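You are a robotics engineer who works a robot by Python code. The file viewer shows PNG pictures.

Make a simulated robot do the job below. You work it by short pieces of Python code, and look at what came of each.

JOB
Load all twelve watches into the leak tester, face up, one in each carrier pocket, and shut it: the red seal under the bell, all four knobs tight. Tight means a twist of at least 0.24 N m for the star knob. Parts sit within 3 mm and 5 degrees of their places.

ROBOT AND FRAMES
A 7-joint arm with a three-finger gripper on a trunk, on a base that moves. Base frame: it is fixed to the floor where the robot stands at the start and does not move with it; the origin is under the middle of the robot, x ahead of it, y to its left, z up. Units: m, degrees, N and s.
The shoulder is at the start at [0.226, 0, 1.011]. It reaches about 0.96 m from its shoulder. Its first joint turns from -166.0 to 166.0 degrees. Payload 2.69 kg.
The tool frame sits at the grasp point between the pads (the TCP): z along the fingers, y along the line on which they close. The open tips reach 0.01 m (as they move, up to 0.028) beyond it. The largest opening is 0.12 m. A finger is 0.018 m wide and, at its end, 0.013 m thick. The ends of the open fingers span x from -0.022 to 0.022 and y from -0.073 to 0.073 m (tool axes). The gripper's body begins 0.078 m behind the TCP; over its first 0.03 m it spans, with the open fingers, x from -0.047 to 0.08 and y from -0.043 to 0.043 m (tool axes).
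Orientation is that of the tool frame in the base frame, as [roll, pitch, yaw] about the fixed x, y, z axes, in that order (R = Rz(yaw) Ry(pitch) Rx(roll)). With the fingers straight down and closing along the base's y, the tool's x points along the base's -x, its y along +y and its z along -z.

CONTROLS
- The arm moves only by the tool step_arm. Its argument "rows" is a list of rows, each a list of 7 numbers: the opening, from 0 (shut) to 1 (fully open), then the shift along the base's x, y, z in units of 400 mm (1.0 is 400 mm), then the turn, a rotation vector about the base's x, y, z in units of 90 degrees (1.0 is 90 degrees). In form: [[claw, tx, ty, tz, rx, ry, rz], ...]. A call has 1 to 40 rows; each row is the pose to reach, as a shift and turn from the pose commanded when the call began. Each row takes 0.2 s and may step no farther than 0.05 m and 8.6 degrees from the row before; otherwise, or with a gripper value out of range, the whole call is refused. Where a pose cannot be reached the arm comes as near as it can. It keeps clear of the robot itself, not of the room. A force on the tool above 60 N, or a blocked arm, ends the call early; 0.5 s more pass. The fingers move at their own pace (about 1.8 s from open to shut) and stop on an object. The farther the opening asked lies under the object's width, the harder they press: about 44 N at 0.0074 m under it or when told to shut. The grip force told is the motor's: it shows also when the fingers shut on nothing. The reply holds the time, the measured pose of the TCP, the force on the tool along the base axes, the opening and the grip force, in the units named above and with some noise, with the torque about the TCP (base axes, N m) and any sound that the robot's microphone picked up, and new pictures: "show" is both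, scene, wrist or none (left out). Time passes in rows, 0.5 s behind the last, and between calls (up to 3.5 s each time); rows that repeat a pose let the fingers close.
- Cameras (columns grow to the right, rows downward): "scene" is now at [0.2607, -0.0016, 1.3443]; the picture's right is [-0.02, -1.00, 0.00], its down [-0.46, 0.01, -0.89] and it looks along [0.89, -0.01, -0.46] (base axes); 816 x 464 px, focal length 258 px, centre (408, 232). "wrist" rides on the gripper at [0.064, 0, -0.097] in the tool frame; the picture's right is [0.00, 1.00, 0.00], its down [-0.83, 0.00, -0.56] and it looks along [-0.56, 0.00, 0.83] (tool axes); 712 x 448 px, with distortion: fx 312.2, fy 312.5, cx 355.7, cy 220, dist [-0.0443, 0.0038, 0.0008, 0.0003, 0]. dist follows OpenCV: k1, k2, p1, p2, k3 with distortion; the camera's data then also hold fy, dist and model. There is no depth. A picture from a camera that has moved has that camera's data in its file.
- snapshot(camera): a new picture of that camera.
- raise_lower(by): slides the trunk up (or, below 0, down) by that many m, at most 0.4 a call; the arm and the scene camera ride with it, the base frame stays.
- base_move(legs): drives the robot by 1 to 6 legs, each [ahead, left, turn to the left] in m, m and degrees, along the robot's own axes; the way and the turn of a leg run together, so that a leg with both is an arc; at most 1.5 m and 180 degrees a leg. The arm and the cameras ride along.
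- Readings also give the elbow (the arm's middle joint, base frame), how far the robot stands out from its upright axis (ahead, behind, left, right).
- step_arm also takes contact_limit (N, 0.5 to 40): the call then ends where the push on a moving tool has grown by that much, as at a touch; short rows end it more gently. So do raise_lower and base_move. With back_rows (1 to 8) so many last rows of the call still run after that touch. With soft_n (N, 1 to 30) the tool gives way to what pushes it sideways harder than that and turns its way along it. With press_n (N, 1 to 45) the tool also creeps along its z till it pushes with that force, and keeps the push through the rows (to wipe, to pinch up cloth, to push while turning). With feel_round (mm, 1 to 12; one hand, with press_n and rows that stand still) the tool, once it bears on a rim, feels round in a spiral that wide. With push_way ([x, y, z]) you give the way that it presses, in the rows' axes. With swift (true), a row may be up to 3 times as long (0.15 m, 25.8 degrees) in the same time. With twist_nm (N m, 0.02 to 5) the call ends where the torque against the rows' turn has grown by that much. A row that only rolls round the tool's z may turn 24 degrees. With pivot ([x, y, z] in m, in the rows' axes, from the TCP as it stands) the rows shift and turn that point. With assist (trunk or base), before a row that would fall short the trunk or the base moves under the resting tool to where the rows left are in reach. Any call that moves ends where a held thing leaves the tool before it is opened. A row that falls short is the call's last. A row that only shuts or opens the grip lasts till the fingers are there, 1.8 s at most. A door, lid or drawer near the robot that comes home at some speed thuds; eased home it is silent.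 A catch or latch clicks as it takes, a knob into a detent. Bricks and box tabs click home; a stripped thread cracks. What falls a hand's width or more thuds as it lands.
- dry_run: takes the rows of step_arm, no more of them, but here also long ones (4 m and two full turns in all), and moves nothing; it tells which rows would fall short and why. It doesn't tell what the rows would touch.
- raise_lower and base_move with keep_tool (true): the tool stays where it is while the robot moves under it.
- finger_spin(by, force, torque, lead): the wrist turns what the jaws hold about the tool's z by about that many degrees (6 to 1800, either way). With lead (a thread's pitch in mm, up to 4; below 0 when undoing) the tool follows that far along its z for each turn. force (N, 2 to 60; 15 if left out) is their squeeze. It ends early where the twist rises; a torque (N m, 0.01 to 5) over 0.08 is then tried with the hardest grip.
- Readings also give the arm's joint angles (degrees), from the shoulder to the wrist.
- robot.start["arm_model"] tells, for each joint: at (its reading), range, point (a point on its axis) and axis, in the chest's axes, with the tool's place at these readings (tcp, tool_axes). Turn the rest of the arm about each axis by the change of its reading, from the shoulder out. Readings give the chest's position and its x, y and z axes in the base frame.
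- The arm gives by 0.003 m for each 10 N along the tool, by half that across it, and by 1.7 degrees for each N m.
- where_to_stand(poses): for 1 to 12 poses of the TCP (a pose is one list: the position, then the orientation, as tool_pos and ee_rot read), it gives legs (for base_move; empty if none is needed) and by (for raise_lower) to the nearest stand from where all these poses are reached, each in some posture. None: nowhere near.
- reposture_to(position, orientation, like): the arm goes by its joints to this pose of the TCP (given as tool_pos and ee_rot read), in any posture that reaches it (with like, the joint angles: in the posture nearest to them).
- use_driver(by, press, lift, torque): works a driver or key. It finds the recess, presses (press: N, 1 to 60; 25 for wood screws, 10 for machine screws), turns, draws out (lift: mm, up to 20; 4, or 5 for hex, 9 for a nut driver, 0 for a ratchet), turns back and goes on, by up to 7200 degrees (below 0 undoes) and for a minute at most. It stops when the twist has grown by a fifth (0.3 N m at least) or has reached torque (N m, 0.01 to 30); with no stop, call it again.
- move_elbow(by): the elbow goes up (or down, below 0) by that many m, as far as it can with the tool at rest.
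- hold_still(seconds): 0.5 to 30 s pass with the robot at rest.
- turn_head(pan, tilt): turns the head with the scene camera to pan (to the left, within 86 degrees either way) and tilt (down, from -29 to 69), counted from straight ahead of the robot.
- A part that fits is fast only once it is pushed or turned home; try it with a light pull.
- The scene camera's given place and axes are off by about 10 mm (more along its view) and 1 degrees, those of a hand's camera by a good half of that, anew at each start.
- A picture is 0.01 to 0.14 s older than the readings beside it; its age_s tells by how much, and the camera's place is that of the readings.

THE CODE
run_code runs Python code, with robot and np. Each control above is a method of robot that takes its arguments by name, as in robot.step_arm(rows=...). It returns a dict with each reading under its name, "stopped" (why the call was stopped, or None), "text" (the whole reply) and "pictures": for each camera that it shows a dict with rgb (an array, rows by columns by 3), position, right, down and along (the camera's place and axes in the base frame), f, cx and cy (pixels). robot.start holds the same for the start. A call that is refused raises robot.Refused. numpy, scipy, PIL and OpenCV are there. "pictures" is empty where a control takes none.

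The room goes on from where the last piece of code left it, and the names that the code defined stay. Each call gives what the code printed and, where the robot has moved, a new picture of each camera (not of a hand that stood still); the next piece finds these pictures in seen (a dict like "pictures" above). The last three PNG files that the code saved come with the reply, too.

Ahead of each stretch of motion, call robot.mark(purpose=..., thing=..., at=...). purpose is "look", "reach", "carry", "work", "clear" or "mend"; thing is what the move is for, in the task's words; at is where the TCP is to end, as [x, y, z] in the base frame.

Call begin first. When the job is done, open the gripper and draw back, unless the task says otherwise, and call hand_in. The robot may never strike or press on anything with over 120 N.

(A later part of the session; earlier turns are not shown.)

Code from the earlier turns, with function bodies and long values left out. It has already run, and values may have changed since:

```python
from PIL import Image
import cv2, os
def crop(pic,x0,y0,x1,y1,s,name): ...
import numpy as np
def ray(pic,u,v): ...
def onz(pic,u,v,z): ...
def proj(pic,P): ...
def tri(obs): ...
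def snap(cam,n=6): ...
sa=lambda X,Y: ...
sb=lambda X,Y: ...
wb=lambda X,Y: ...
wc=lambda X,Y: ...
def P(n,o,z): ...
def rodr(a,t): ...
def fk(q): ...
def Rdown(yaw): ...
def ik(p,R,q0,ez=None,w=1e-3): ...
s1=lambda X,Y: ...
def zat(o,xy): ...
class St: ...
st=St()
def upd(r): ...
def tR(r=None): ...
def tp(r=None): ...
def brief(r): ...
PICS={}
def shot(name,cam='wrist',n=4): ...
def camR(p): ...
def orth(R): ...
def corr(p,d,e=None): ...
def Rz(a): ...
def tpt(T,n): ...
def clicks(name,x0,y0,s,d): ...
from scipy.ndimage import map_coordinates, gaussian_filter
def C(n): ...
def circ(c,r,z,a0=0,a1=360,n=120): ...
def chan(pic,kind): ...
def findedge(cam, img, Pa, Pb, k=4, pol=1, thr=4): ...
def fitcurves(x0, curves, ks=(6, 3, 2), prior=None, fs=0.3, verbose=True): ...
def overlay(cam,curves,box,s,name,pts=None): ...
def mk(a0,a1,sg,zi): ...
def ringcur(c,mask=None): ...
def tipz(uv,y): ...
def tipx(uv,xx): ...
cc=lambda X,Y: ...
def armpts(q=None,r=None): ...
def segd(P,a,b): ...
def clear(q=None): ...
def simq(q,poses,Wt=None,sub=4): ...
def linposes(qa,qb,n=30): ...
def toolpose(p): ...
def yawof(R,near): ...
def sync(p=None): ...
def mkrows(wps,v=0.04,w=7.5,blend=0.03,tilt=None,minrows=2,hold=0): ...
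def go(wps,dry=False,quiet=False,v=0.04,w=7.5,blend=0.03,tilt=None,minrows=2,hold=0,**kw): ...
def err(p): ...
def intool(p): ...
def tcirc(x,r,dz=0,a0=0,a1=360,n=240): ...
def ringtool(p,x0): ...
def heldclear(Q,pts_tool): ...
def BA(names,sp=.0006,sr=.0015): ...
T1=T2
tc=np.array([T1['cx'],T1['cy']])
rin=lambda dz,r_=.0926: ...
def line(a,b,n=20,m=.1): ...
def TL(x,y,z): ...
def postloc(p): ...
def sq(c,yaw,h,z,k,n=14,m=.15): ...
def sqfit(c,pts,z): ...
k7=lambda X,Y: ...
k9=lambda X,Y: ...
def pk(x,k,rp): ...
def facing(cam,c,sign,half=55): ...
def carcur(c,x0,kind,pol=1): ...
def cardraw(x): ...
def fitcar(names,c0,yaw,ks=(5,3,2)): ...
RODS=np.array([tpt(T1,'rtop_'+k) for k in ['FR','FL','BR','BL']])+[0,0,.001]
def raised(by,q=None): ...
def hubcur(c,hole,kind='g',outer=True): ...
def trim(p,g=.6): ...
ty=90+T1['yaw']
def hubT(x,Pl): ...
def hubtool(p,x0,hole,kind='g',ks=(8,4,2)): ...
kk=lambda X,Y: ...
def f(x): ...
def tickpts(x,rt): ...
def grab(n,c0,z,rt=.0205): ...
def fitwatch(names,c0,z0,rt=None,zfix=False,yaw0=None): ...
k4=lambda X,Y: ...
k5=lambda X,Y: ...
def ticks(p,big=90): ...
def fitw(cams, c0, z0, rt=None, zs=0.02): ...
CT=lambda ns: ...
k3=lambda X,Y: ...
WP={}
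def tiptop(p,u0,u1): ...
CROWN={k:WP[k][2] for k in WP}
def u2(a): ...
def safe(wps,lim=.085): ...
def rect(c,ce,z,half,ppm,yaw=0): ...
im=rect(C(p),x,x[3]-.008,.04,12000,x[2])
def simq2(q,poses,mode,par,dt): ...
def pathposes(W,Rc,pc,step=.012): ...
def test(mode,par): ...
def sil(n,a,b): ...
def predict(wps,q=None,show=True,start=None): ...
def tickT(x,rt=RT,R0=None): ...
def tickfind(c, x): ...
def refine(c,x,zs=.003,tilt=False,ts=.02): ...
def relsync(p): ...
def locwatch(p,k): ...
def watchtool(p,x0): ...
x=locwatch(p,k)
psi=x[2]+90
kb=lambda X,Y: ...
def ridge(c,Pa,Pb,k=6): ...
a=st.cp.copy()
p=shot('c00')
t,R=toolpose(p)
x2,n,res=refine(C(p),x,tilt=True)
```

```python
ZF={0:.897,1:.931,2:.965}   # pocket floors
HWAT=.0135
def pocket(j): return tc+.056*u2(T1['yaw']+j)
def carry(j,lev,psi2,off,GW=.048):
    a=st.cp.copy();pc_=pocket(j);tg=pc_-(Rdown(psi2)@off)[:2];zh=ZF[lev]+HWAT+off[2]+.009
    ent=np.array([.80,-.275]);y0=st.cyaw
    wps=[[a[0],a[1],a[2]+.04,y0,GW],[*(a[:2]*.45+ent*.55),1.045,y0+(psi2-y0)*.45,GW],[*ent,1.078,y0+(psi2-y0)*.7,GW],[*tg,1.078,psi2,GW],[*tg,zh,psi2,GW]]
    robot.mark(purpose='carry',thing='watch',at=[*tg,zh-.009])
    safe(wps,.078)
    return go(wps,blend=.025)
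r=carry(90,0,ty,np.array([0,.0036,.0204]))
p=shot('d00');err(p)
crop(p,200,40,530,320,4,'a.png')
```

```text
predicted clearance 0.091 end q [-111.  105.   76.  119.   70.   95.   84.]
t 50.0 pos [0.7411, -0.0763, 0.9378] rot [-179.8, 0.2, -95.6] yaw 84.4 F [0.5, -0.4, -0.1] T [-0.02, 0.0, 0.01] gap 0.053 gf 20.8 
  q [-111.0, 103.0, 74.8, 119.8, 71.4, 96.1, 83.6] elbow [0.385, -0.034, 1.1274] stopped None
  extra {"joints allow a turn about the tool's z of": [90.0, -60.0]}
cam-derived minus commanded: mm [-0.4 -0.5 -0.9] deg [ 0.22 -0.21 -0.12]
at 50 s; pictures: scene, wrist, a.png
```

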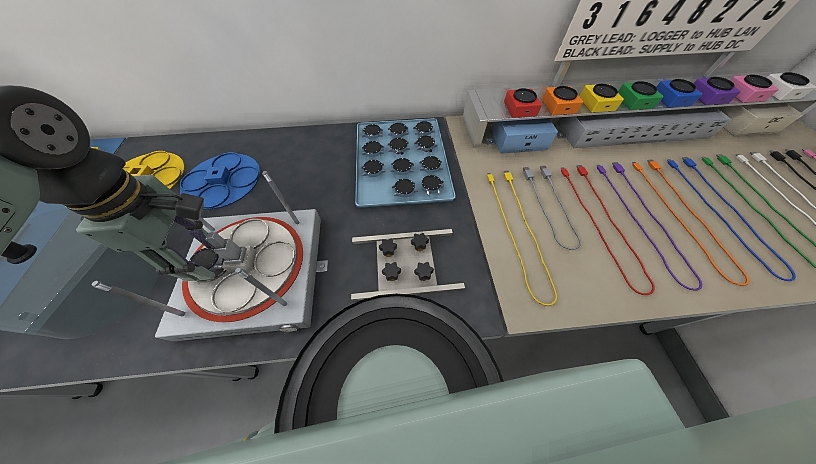

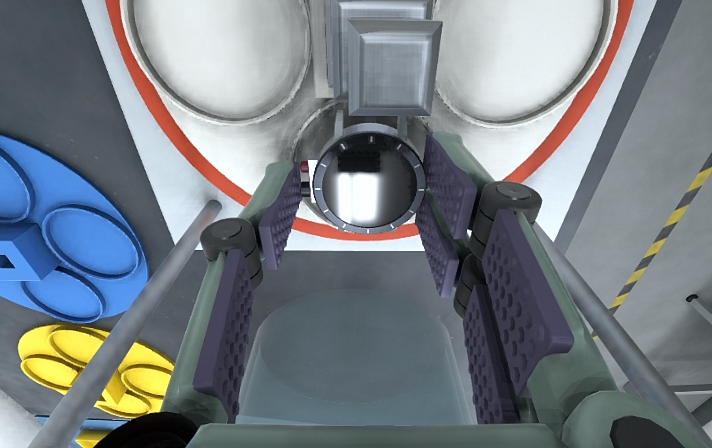

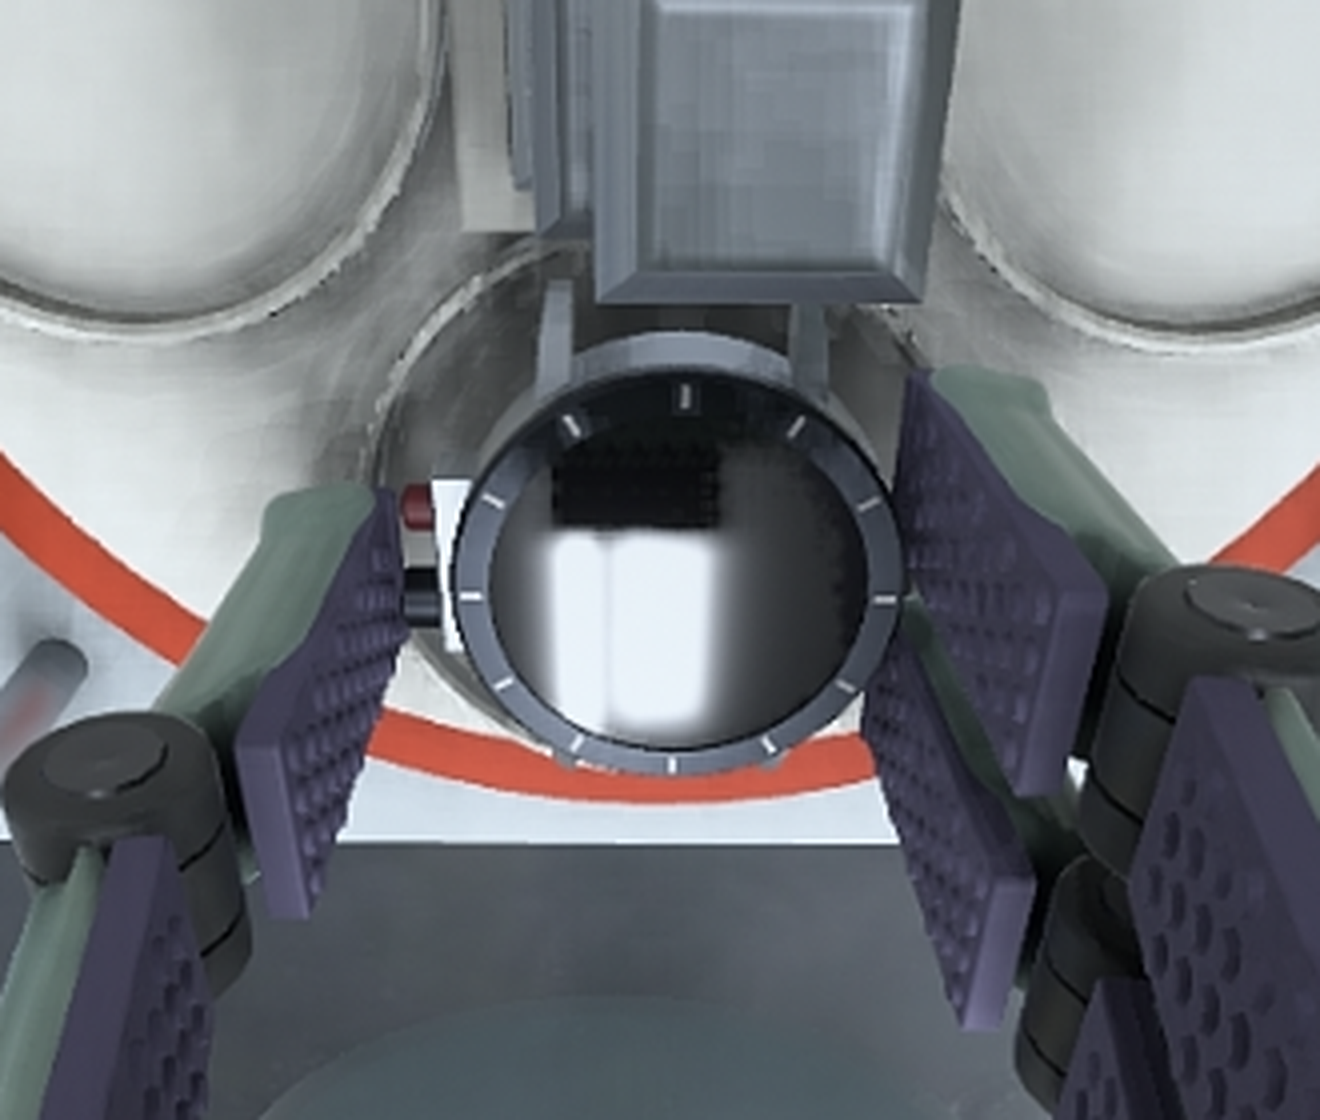

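```python
def handmask():
    m=np.ones((448,712),np.uint8)
    for poly in [[(258,156),(305,156),(307,200),(280,274),(266,288),(244,448),(145,448),(194,250),(194,218),(232,212)],
                 [(420,127),(468,129),(500,176),(549,182),(552,220),(630,385),(712,400),(712,448),(462,448),(448,320),(411,230)]]:
        cv2.fillPoly(m,[np.array(poly)],0)
    return m
def scenemask(c,lev,held=True,loaded=()):
    m=handmask()
    if held: cv2.fillPoly(m,[np.array([(298,157),(315,150),(331,106),(410,106),(428,160),(428,210),(400,238),(340,238),(298,206)])],0)
    def hull(Pw):
        d=(Pw-c['position'])@c['along']
        if d.min()<.01: return
        cv2.fillConvexPoly(m,cv2.convexHull(np.clip(proj(c,Pw),-3000,3000).astype(np.int32)),0)
    for h,z0,z1 in [(.0205,ZF[lev],ZF[lev]+.023),(.015,ZF[lev],.929),(.011,max(.92,ZF[lev]),.963),(.007,.96,.989)]:
        if z1>z0: hull(np.array([TL(a*h,b*h,z) for a in(-1,1) for b in(-1,1) for z in(z0,z1)]))
    for rd in RODS:
        zt=min(1.028,c['position'][2]-.03)
        for za,zb in zip(np.linspace(ZF[lev],zt,5)[:-1],np.linspace(ZF[lev],zt,5)[1:]): hull(np.r_[circ(rd,.0055,za,n=8),circ(rd,.0055,zb,n=8)])
    for j in loaded: hull(np.r_[circ(pocket(j),.025,ZF[lev]+.014,n=16),circ(pocket(j),.031,ZF[lev]+.007,n=16)])
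    return m.astype(bool)
def fitcarrier(p,lev,loaded=(),held=True,show=None,x0=None):
    c=C(p);m=scenemask(c,lev,held,loaded);A=c['rgb'].astype(float)
    Io=[A[...,2],A[...,1]-A[...,2],A[...,2]-A[...,0]][lev];Ig=A.mean(2)
    x0=np.array([*tc,T1['yaw'],ZF[lev]]) if x0 is None else x0;cur=[]
    for k in range(4):
        a0=T1['yaw']+90*k+18;cur.append((c,Io,lambda x,a0=a0:(circ(x,.0905,x[3],a0,a0+54,40),circ(x,.0895,x[3],a0,a0+54,40)),1,12,m))
        pc_=pk(x0,k,.056);d=np.linalg.norm(c['position'][:2]-pc_)
        # wall seen from inside: rim's inner top edge, and its foot; wall seen from outside: outer top edge
        aa=np.degrees(np.arctan2(*(pc_-c['position'][:2])[::-1]));ang=np.arange(-90,90,3.)+aa
        slope=lambda ang,r_,s:s*np.array([np.dot(pc_+r_*u2(a)-c['position'][:2],u2(a)) for a in ang])/(c['position'][2]-x0[3])
        g_=ang[slope(ang,.0326,1)>.25]
        if len(g_)>4:
            for dz,sg in[(.0042,1),(0,-1)]:
                cur.append((c,Ig,lambda x,k=k,e0=g_[0],e1=g_[-1],dz=dz,sg=sg:(circ(pk(x,k,.056),.0326,x[3]+dz,e0,e1,40),circ(pk(x,k,.056),.0326+sg*.001,x[3]+dz,e0,e1,40)),1,8,m))
        ang=ang+180;g_=ang[slope(ang,.0341,-1)>.12]
        if len(g_)>4: cur.append((c,Ig,lambda x,k=k,e0=g_[0],e1=g_[-1]:(circ(pk(x,k,.056),.0341,x[3]+.0042,e0,e1,30),circ(pk(x,k,.056),.033,x[3]+.0042,e0,e1,30)),1,8,m))
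    x=fitcurves(x0,cur,ks=(5,3,2),prior=lambda x:np.array([(x[2]-x0[2])/.5,(x[3]-x0[3])/.001]))
    if show:
        c2=dict(c);c2['rgb']=(c['rgb']*np.where(m,1,.8)[...,None]).astype(np.uint8)
        overlay(c2,[circ(x,.0905,x[3],n=200),np.concatenate([circ(pk(x,k,.056),.0326,x[3]+.0042,n=70) for k in range(4)])],(60,0,680,340),2.4,show)
    return x
def heldwatch(p,crown_sign=1):
    c=C(p);t,R=toolpose(p);P0=t+R@[0,.0036*crown_sign,.0204]
    x,n,res=refine(c,np.array([P0[0],P0[1],yawof(R,0)-90,P0[2]]),tilt=True)
    print('held',(R.T@(np.r_[x[:2],x[3]]-t)*1000).round(1),'yaw %.1f'%x[2],'tilt',np.degrees(x[4:]).round(1),n,res);return x
p=PICS['d00'];xc=fitcarrier(p,0,show='a.png');xw_=heldwatch(p);print(xc,(pk(xc,1,.056)-xw_[:2])*1000,xw_[3]-HWAT-xc[3])
```

```text
n [25, 23, 25, 3, 17, 0, 0, 6, 0, 27, 27, 0, 0, 0, 0] med res 0.24
held [-0.   3.6 20.3] yaw -5.5 tilt [-0.   0.1] 12 0.04
[ 0.7343 -0.1303 -5.5131  0.8973] [1.3179 0.2108] 0.007795941144919993
at 50 s; pictures: a.png
```

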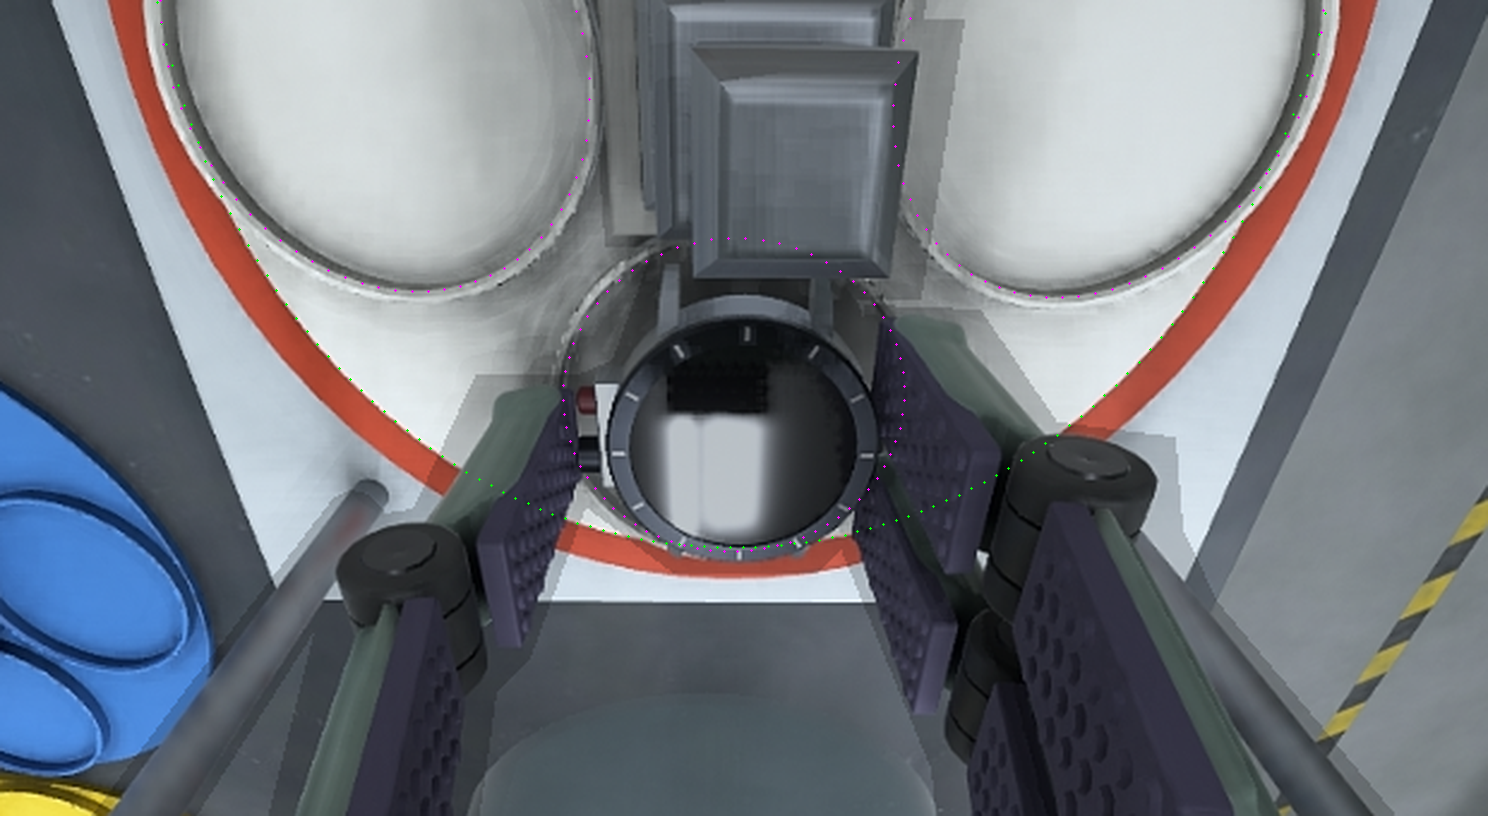

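```python
def lower(xc,xw_,j,extra=.0006,GW=.048):
    d=pk(xc,round(j/90),.056)-xw_[:2];h=xw_[3]-HWAT-xc[3]+extra;a=st.cp+[d[0],d[1],0]
    assert np.linalg.norm(d)<.005 and 0<h<.015
    return go([[a[0],a[1],a[2]-.002,st.cyaw,GW],[a[0],a[1],a[2]-h,st.cyaw,GW]],v=.004,blend=.001,hold=2)
r=lower(xc,xw_,90)
p=shot('e00');xc=fitcarrier(p,0,show='a.png');xw_=heldwatch(p);print(xc,(pk(xc,1,.056)-xw_[:2])*1000,xw_[3]-HWAT-xc[3])
```

```text
t 51.3 pos [0.7435, -0.0749, 0.9319] rot [-179.8, 0.2, -95.6] yaw 84.4 F [0.1, 0.4, -0.2] T [0.02, 0.01, 0.02] gap 0.053 gf 20.9 
  q [-110.8, 102.5, 75.7, 120.0, 72.2, 95.6, 83.5] elbow [0.3848, -0.0358, 1.1222] stopped None
  extra {'mean force': [0.2, -0.24, -0.07], "joints allow a turn about the tool's z of": [90.0, -60.0]}
n [25, 23, 24, 15, 0, 0, 7, 0, 23, 26, 0, 0, 0, 0, 0] med res 0.23
held [-0.   3.6 20.3] yaw -5.5 tilt [-0.1  0.1] 12 0.05
[ 0.7351 -0.1302 -5.5672  0.8976] [-0.3654 -0.4508] 0.0006882879587164492
at 51 s; pictures: scene, wrist, a.png
```

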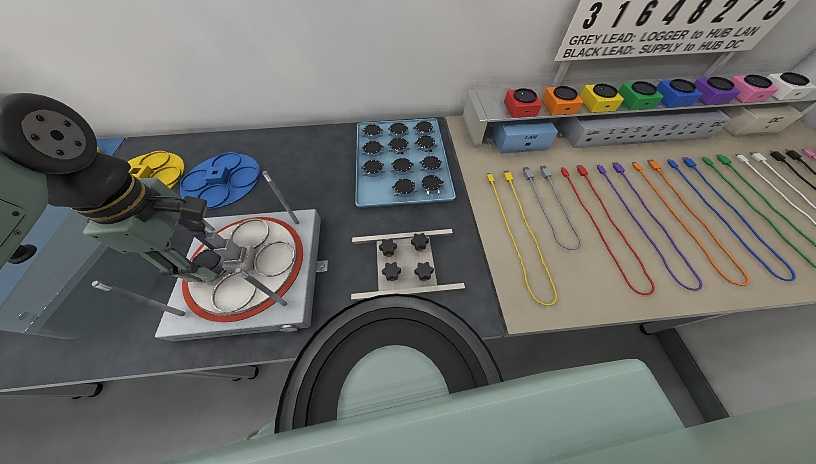

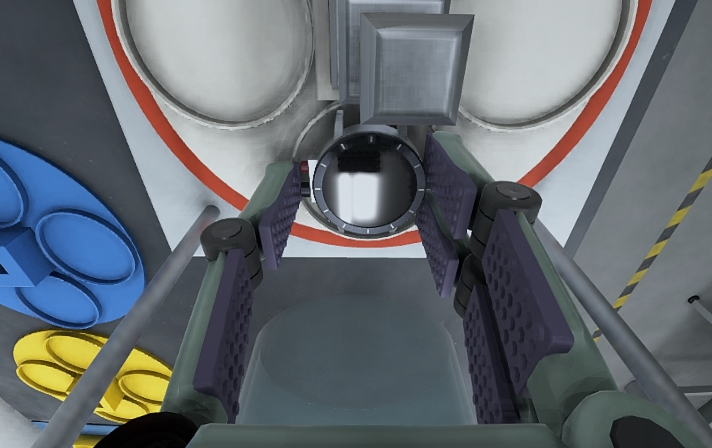

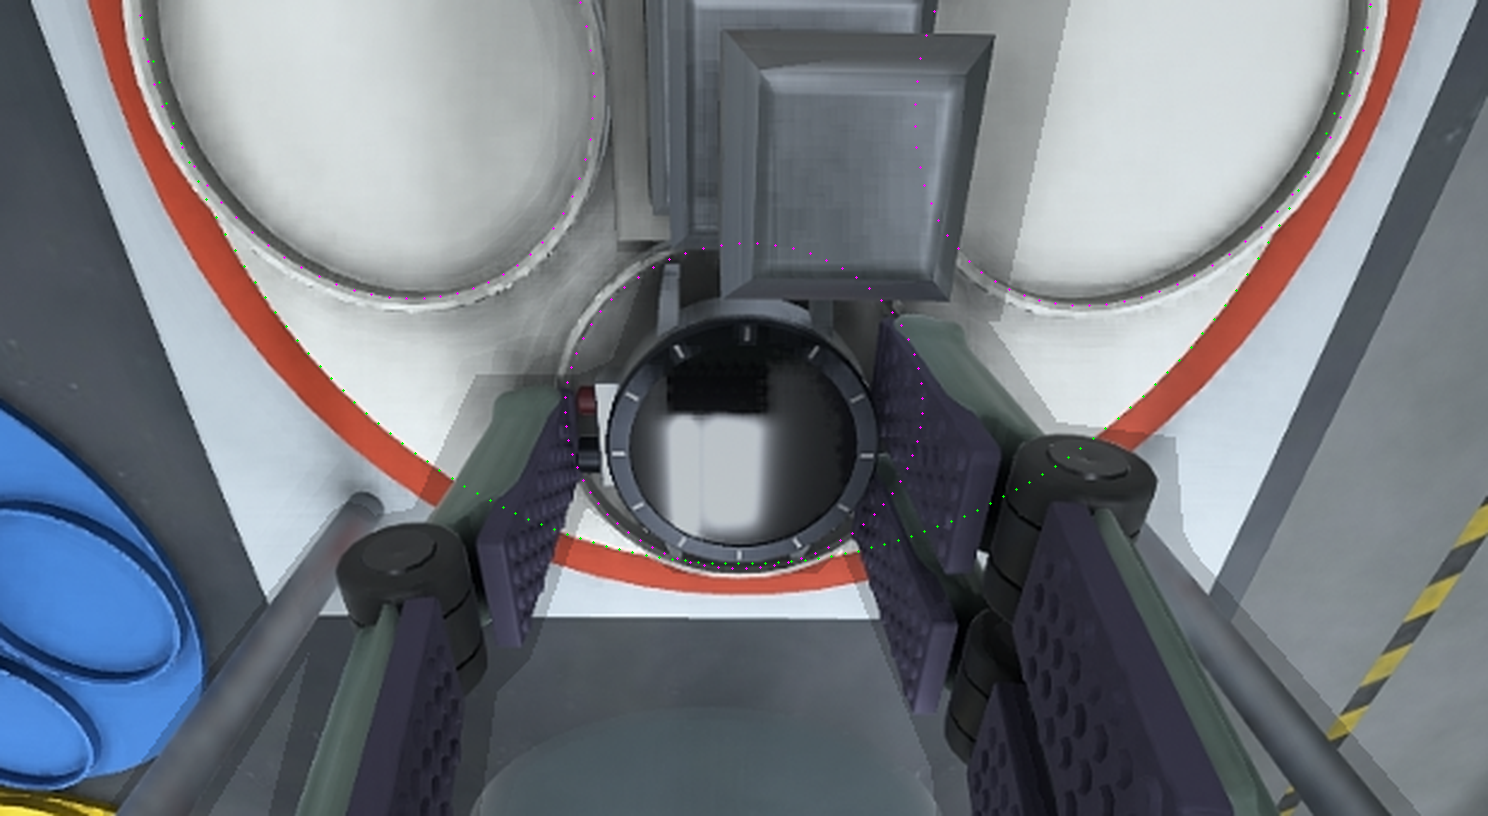

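```python
a=st.cp-[.0002,.0003,.0012]
r=go([[*a,st.cyaw,.048]],minrows=1)
robot.mark(purpose='clear',thing='watch',at=[a[0],a[1],1.05])
r=go([[*a,st.cyaw,.0595]],minrows=1)
p=shot('f00');xc=fitcarrier(p,0,show='a.png');xw_=heldwatch(p);print(xc,(pk(xc,1,.056)-xw_[:2])*1000,xw_[3]-HWAT-xc[3])
```

```text
t 51.7 pos [0.7435, -0.075, 0.9318] rot [-179.8, 0.2, -95.6] yaw 84.4 F [0.3, 1.9, 2.3] T [-0.01, 0.08, -0.06] gap 0.053 gf 21.2 
  q [-110.8, 102.5, 75.7, 120.0, 72.2, 95.6, 83.4] elbow [0.3848, -0.0358, 1.1222] stopped None
  extra {"joints allow a turn about the tool's z of": [90.0, -60.0]}
t 52.7 pos [0.7433, -0.0754, 0.9318] rot [-179.8, 0.2, -95.6] yaw 84.4 F [-0.1, -0.7, 0.9] T [0.04, -0.02, 0.0] gap 0.0598 gf 0.4 
  q [-110.8, 102.5, 75.7, 120.1, 72.1, 95.6, 83.4] elbow [0.3848, -0.0358, 1.1222] stopped None
  extra {'mean force': [-0.1, -0.13, 0.2], "joints allow a turn about the tool's z of": [90.0, -60.0]}
n [25, 24, 25, 15, 8, 0, 5, 0, 25, 27, 0, 0, 0, 0] med res 0.27
held [ 0.   3.5 20.3] yaw -5.6 tilt [-0.2 -0.1] 12 0.05
[ 0.7344 -0.1312 -5.5207  0.898 ] [-0.1973  0.1479] 0.0007286756262498972
at 53 s; pictures: scene, wrist, a.png
```

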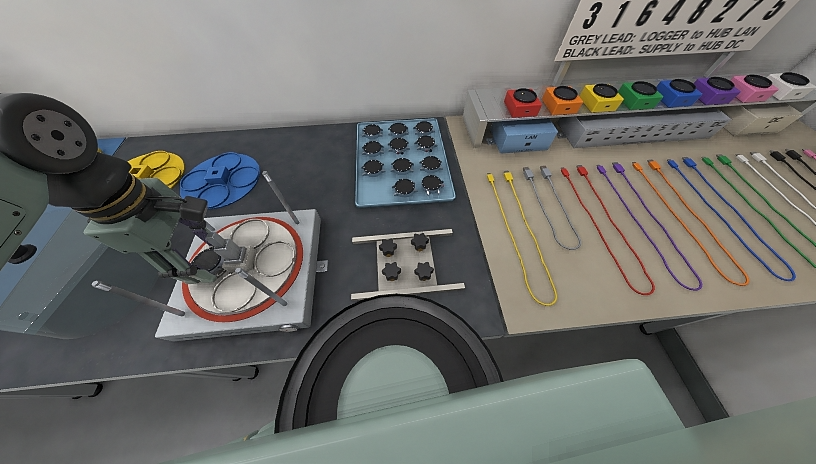

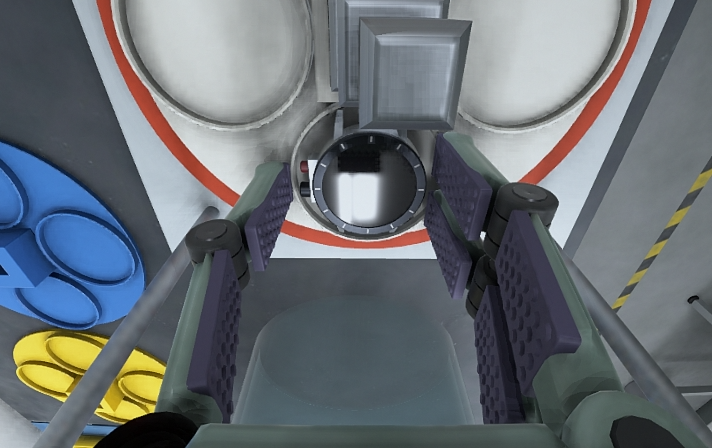

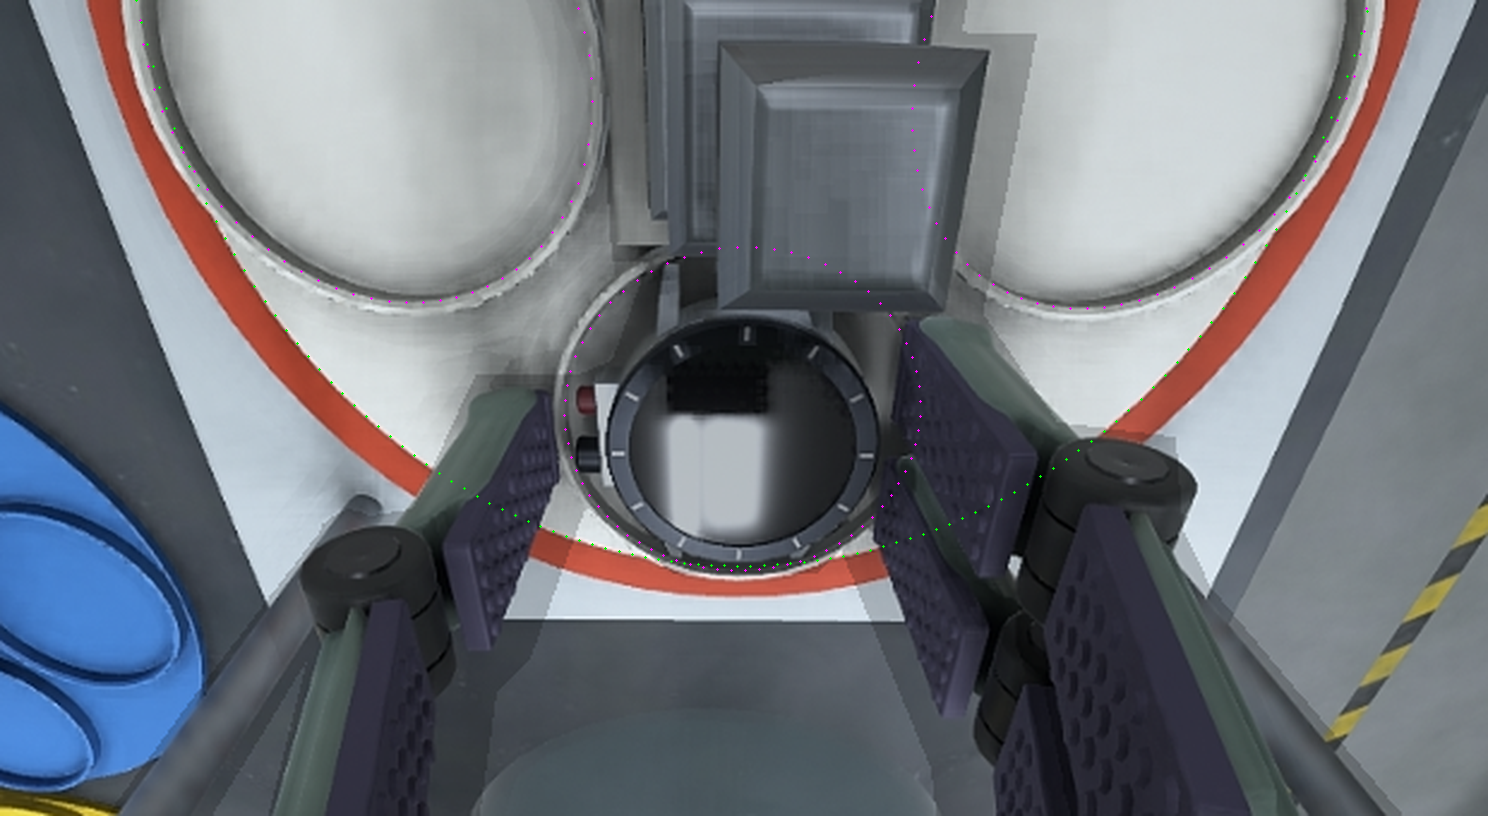

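```python
HWAT=.0142
def psifor(k,near=90):
    return near+(CROWN[k]+90-near+90)%180-90
def csign(k,psi): return 1 if np.cos(np.radians(CROWN[k]+90-psi))>0 else -1
def approach(k,zh,psi=None,lim=.076,gap=.0595):
    psi=psifor(k) if psi is None else psi
    g=WP[k][:2]+.0032*u2(CROWN[k]);a=st.cp.copy();y0=st.cyaw;ent=np.array([.80,-.275])
    wps=[[a[0],a[1],1.072,y0,gap],[*ent,1.072,y0+(psi-y0)*.4,gap],[*(g*.75+ent*.25),max(zh+.03,.98),y0+(psi-y0)*.9,gap],[*g,zh+.025,psi,gap],[*g,zh,psi,gap]]
    robot.mark(purpose='reach',thing='watch',at=[*g,.886])
    safe(wps,lim);r=go(wps,blend=.025);print('clear',clear());return r
k=(0,1);r=approach(k,.9,psi=psifor(k)-3)
p=shot('a01');err(p);x=locwatch(p,k)
predict([[*st.cp[:2],.886,st.cyaw]])
```

```text
predicted clearance 0.095 end q [-52. 111.  86. 119.  70.  83.  24.]
t 56.7 pos [0.8856, -0.4519, 0.8985] rot [179.9, 0.4, -90.9] yaw 89.1 F [0.2, 0.0, -0.8] T [0.01, -0.01, 0.02] gap 0.0598 gf 0.1 
  q [-51.0, 108.6, 85.2, 118.4, 71.4, 85.8, 23.1] elbow [0.7189, -0.1317, 1.1516] stopped None
  extra {"joints allow a turn about the tool's z of": [150.0, -200.0]}
clear [0.084 0.123]
cam-derived minus commanded: mm [ 1.  -0.5 -0.4] deg [ 0.42  0.23 -0.08]
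watch (0, 1) [ 0.8813 -0.4506  2.0327  0.867 ] 12 0.03
[ 0.885 -0.451  0.886 89.171] [-51. 108.  86. 120.  73.  85.  23.] clear [0.081 0.116]
at 57 s; pictures: scene, wrist
```

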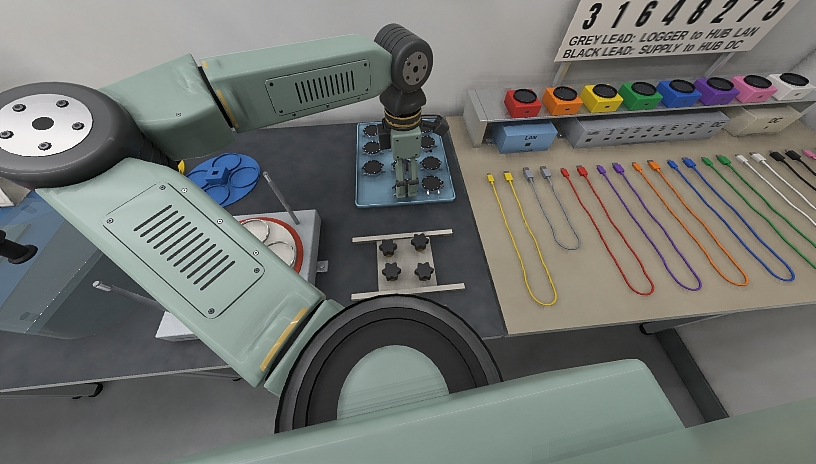

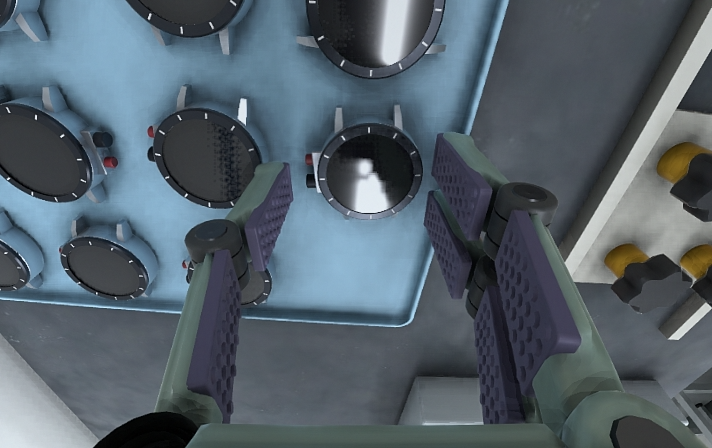

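```python
def grasp(p,x,psi,gap=.056,off=.0035,dz=.0200,close=True,**kw):
    relsync(p);g=x[:2]+off*u2(x[2]);zg=x[3]+dz;z0=st.cp[2]
    wps=[[*g,zg+.0085,psi,gap],[*g,zg,psi,gap]] if z0-zg<.02 else [[*g,zg+.016,psi,gap],[*g,zg,psi,gap]]
    r=go(wps,v=.006 if z0-zg<.02 else .018,blend=.003,hold=1,**kw)
    q=shot('g');t,R=toolpose(q);x2,n,res=refine(C(q),x);o=R.T@(np.r_[x2[:2],x2[3]]-t);print('in tool',(o*1000).round(1),n,res)
    assert r['force'][2]<2.5 and abs(o[2]-dz)<.0013 and abs(o[0])<.002,'check the grasp'
    if close: return closeup()
def closeup():
    r=go([[*st.cp,st.cyaw,.048]],minrows=1,hold=1,quiet=True);print('gap',r['finger_gap'],'grip',r['grasp_force'])
    assert .051<r['finger_gap']<.055 and r['grasp_force']>8
    q=shot('h');t,R=toolpose(q);x2,n,res=refine(C(q),np.r_[x[:4]],tilt=True);o=R.T@(np.r_[x2[:2],x2[3]]-t);print('held',(o*1000).round(1),'yaw off %.1f'%((x2[2]+90-yawof(R,0)+90)%180-90),n,res)
    st.off=o;st.dyaw=(x2[2]+90-yawof(R,0)+90)%180-90;return o
off=grasp(p,x,x[2]+90-3)
```

```text
t 57.8 pos [0.8843, -0.4496, 0.8864] rot [-179.8, -0.1, -90.8] yaw 89.2 F [0.3, -0.6, 0.9] T [0.0, 0.01, -0.02] gap 0.0556 gf 0.0 
  q [-51.6, 107.7, 86.2, 119.6, 72.7, 84.4, 22.8] elbow [0.7162, -0.1311, 1.147] stopped None
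  extra {"joints allow a turn about the tool's z of": [150.0, -200.0]}
in tool [ 0.5  2.4 21.1] 12 0.04
gap 0.0531 grip 24.6
held [ 0.5  3.6 20.9] yaw off 2.4 11 0.04
at 59 s; pictures: scene, wrist
```

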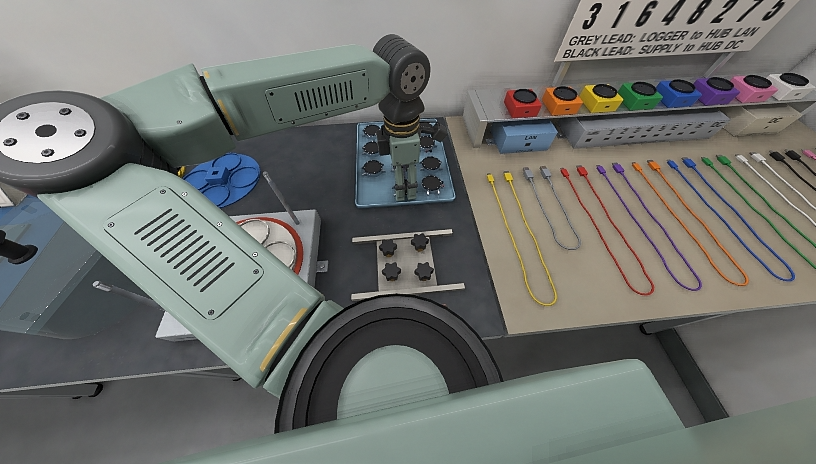

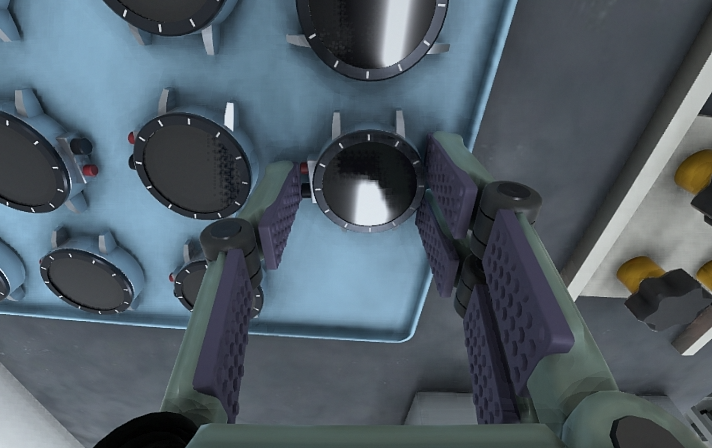

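```python
def heldwatch(p):
    c=C(p);t,R=toolpose(p);P0=t+R@st.off
    x,n,res=refine(c,np.array([P0[0],P0[1],yawof(R,0)-90+st.dyaw,P0[2]]),tilt=True)
    print('held',(R.T@(np.r_[x[:2],x[3]]-t)*1000).round(1),'yaw %.1f'%x[2],'tilt',np.degrees(x[4:]).round(1),n,res);assert n>=7 and res<.2;return x
LOADED={0:[90],1:[],2:[]}
def measure(name,j,lev,show='a.png'):
    p=shot(name);xc=fitcarrier(p,lev,loaded=LOADED[lev],show=show);xw_=heldwatch(p)
    d=(pk(xc,round(j/90),.056)-xw_[:2]);h=xw_[3]-HWAT-xc[3]
    print(name,'carrier',xc,'offset mm',(d*1000).round(1),'height mm %.1f'%(h*1000));return xc,xw_,d,h
j=-90;lev=0
r=carry(j,lev,ty,st.off)
xc,xw_,d,h=measure('d01',j,lev)
```

```text
predicted clearance 0.083 end q [-108.  105.   70.  134.   65.   93.   66.]
t 62.4 pos [0.7298, -0.186, 0.9409] rot [-179.7, -0.2, -95.1] yaw 84.9 F [-0.1, 0.5, -0.5] T [0.03, -0.03, 0.01] gap 0.0531 gf 24.5 
  q [-107.6, 103.0, 68.6, 134.1, 65.7, 95.3, 64.6] elbow [0.4036, -0.0318, 1.1267] stopped None
  extra {"joints allow a turn about the tool's z of": [110.0, -40.0]}
n [21, 15, 15, 12, 20, 15, 3, 12, 28, 13, 12, 4, 40, 0, 0, 30] med res 0.19
held [ 0.5  3.6 20.8] yaw -2.5 tilt [-0.2 -0.5] 10 0.04
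d01 carrier [ 0.7336 -0.1311 -5.3175  0.8974] offset mm [ 2.8 -1.3] height mm 8.2
at 62 s; pictures: scene, wrist, a.png
```

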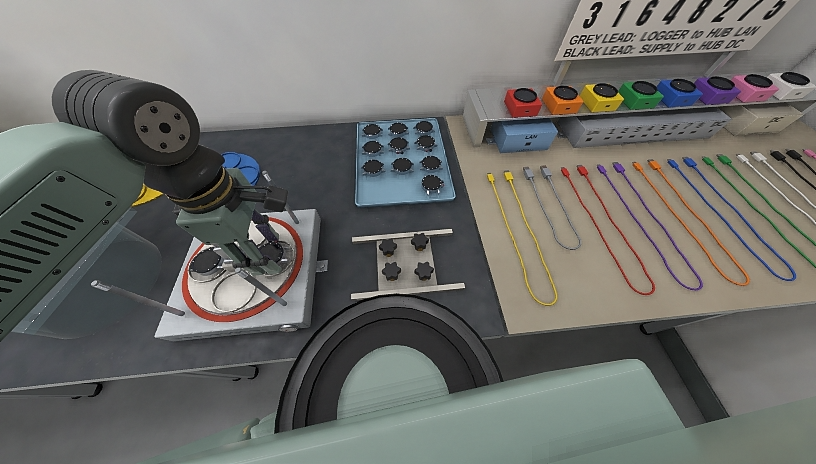

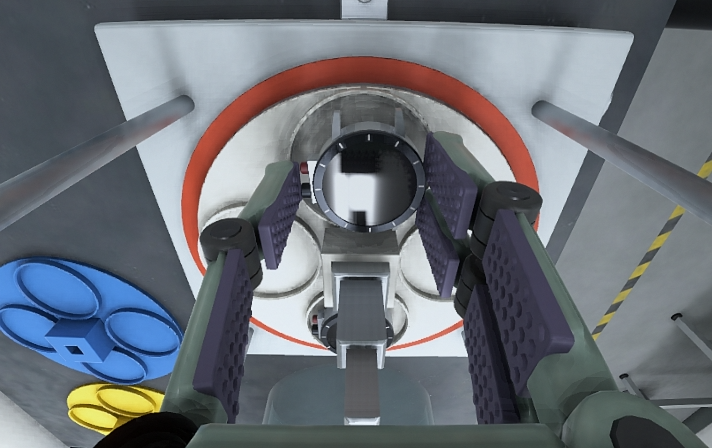

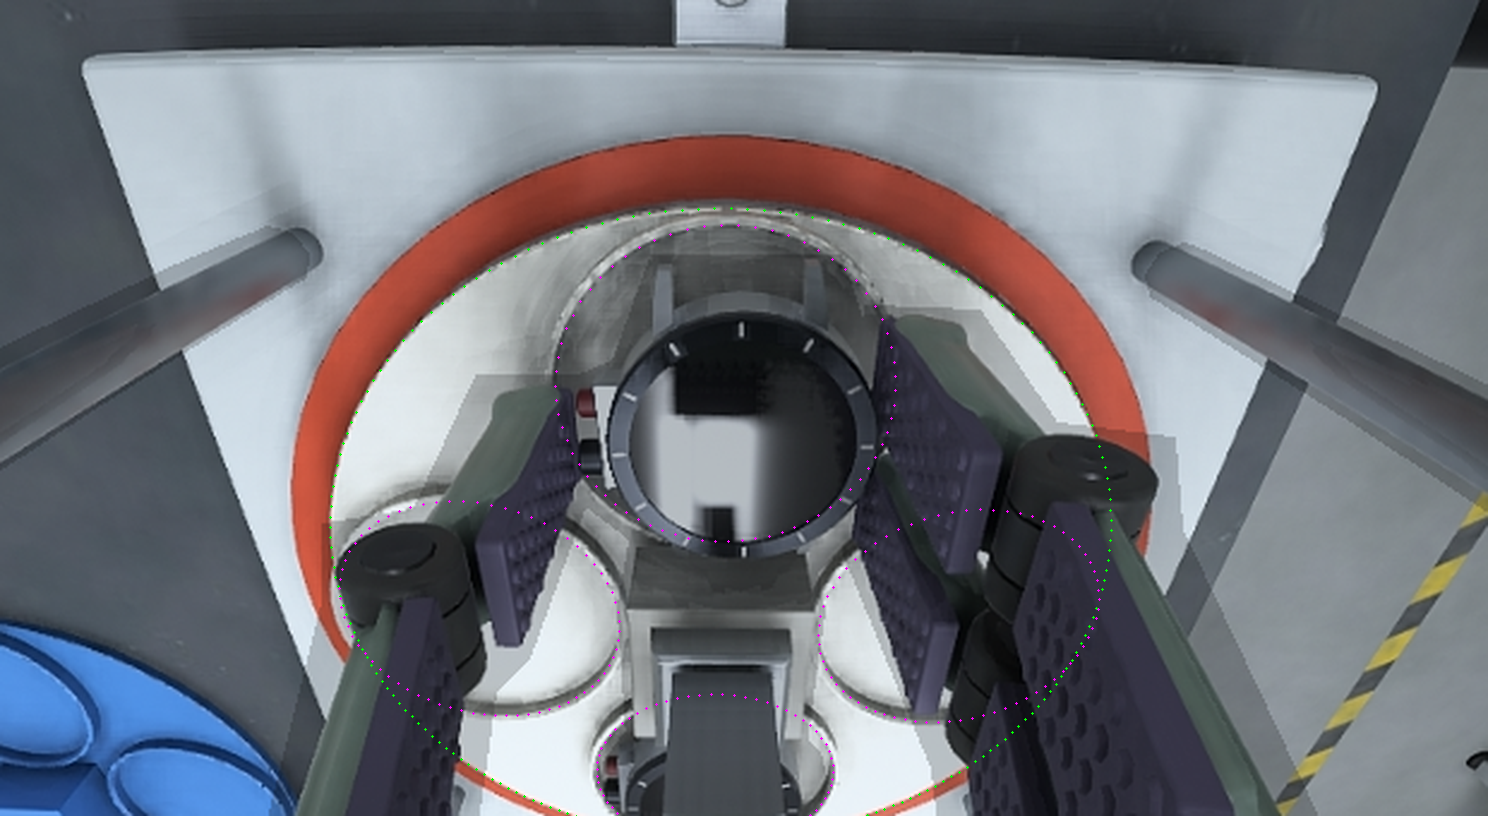

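```python
def setdown(xc,xw_,j,lev,name):
    r=lower(xc,xw_,j,extra=.0006)
    xc,xw_,d,h=measure('e'+name,j,lev,None)
    assert h<.0015 and np.abs(xw_[4:]).max()<np.radians(2) and r['mean force'][2]<5,'not seated'
    robot.mark(purpose='clear',thing='watch',at=[st.cp[0],st.cp[1],1.07])
    r=go([[*st.cp,st.cyaw,.0595]],minrows=1,quiet=True)
    xc,xw_,d,h=measure('f'+name,j,lev)
    assert h<.0012 and np.linalg.norm(d)<.002 and np.abs(xw_[4:]).max()<np.radians(1.5),'not flat'
    LOADED[lev].append(j);print('seated',LOADED)
setdown(xc,xw_,j,lev,'01')
```

```text
t 63.9 pos [0.733, -0.1869, 0.9327] rot [-179.7, -0.2, -95.1] yaw 84.9 F [-0.6, 1.2, -0.4] T [0.0, -0.02, -0.03] gap 0.0531 gf 24.4 
  q [-106.9, 102.7, 70.0, 134.3, 66.9, 94.6, 64.0] elbow [0.4108, -0.0321, 1.1223] stopped None
  extra {'mean force': [-0.13, -0.42, -0.66], "joints allow a turn about the tool's z of": [110.0, -40.0]}
n [22, 16, 16, 10, 17, 15, 3, 11, 25, 10, 11, 2, 39, 0, 0, 29] med res 0.20
held [ 0.2  3.6 21. ] yaw -2.7 tilt [-1.9  0.1] 10 0.06
e01 carrier [ 0.7343 -0.1308 -5.5461  0.8979] offset mm [-0.7 -0.2] height mm 0.1
n [23, 17, 17, 12, 16, 14, 3, 11, 26, 11, 10, 2, 39, 0, 0, 30] med res 0.20
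held [ 0.2  3.6 21.7] yaw -3.9 tilt [-0.1 -0. ] 10 0.04
f01 carrier [ 0.735  -0.1309 -5.5464  0.8983] offset mm [-0.6 -0.2] height mm -0.6
seated {0: [90, -90], 1: [], 2: []}
at 65 s; pictures: scene, wrist, a.png
```

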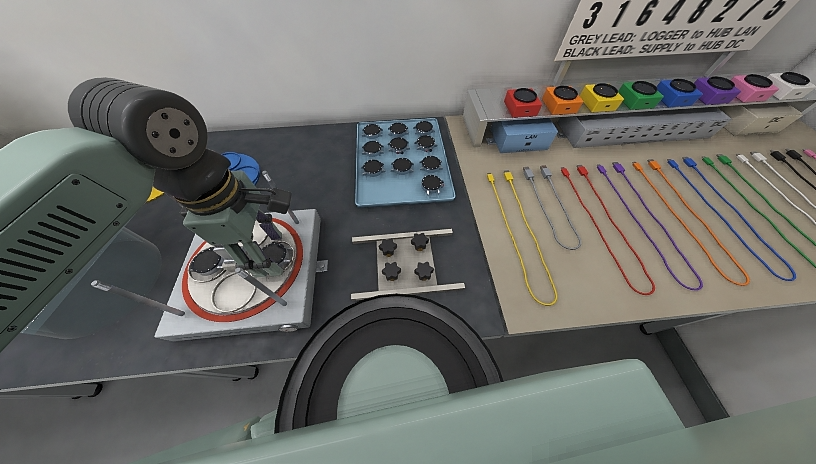

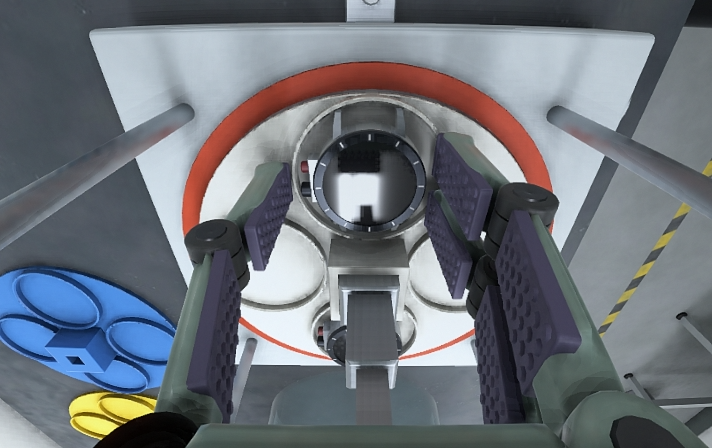

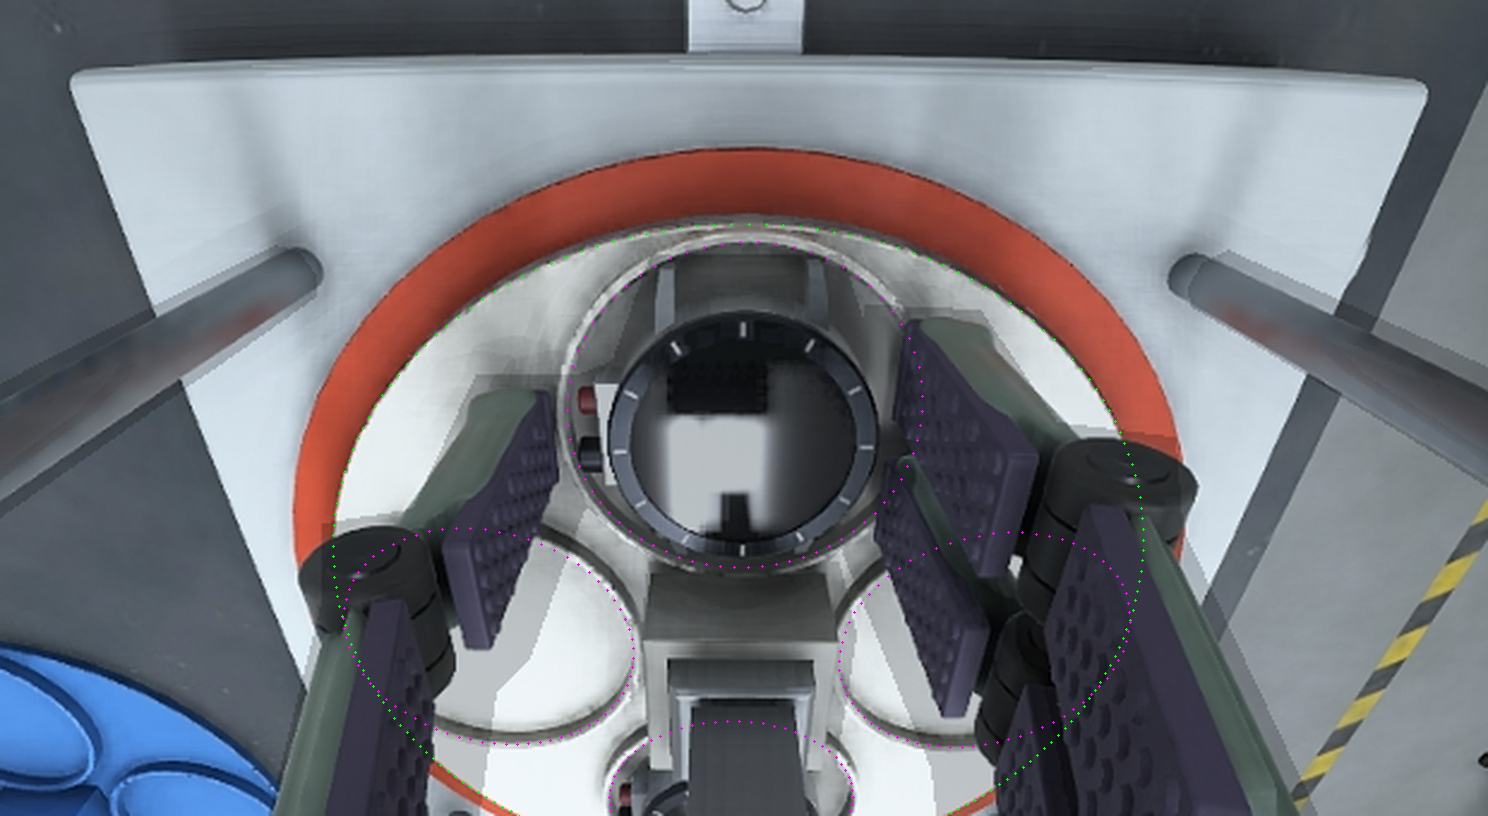

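```python
tc=np.array([.7342,-.1307])
k=(0,2);r=approach(k,.9,psi=CROWN[k]+90)
p=shot('a02');err(p);x=locwatch(p,k)
im=rect(C(p),x,.859,.06,8000,x[2])
for r_ in(.030,.043,.046): cv2.line(im,(480+int(r_*8000),400),(480+int(r_*8000),560),(0,255,0),1)
Image.fromarray(im).save('a.png')
```

```text
predicted clearance 0.062 end q [-41. 103.  82. 116.  75.  91. 106.]
Traceback (most recent call last):
  File "code71", line 3, in <module>
    k=(0,2);r=approach(k,.9,psi=CROWN[k]+90)
              ~~~~~~~~^^^^^^^^^^^^^^^^^^^^^^
  File "code67", line 11, in approach
    safe(wps,lim);r=go(wps,blend=.025);print('clear',clear());return r
    ~~~~^^^^^^^^^
  File "code55", line 6, in safe
    print('predicted clearance',m,'end q',q.round(0));assert m>lim,'arm too near the rods'
                                                             ^^^^^
AssertionError: arm too near the rods
at 65 s; pictures: none, as the robot has not moved
```

```python
def appwps(k,zh,psi,gap=.0595):
    g=WP[k][:2]+.0032*u2(CROWN[k]);a=st.cp.copy();y0=st.cyaw;ent=np.array([.80,-.275])
    return [[a[0],a[1],1.072,y0,gap],[*ent,1.072,y0+(psi-y0)*.4,gap],[*(g*.75+ent*.25),max(zh+.03,.98),y0+(psi-y0)*.9,gap],[*g,zh+.025,psi,gap],[*g,zh,psi,gap]]
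for psi in(-3.3,176.7): predict(appwps((0,2),.886,psi));print()
```

```text
[ 0.735 -0.187  1.072 84.639] [-106.  113.   55.  120.   51.  105.   68.] clear [0.211 0.147]
[ 0.8   -0.275  1.072 49.463] [-85. 113.  57. 117.  53. 105.  86.] clear [0.17  0.203]
[ 0.86  -0.458  0.98   5.494] [-52. 108.  71. 118.  65.  97. 104.] clear [0.083 0.134]
[ 0.881 -0.519  0.911 -3.3  ] [-41. 104.  81. 116.  74.  92. 107.] clear [0.065 0.102]
[ 0.881 -0.519  0.886 -3.3  ] [-41. 102.  83. 117.  77.  90. 106.] clear [0.058 0.088]

[ 0.735 -0.187  1.072 84.639] [-106.  113.   55.  120.   51.  105.   68.] clear [0.211 0.147]
[  0.8    -0.275   1.072 121.463] [-86. 115.  58. 117.  52. 104.  15.] clear [0.175 0.214]
[  0.86   -0.458   0.98  167.494] [-54. 116.  75. 118.  60.  90. -55.] clear [0.114 0.173]
[  0.881  -0.519   0.911 176.7  ] [-42. 114.  87. 116.  67.  82. -70.] clear [0.105 0.155]
[  0.881  -0.519   0.886 176.7  ] [-41. 113.  90. 117.  70.  80. -71.] clear [0.099 0.14 ]
at 65 s; pictures: none, as the robot has not moved
```

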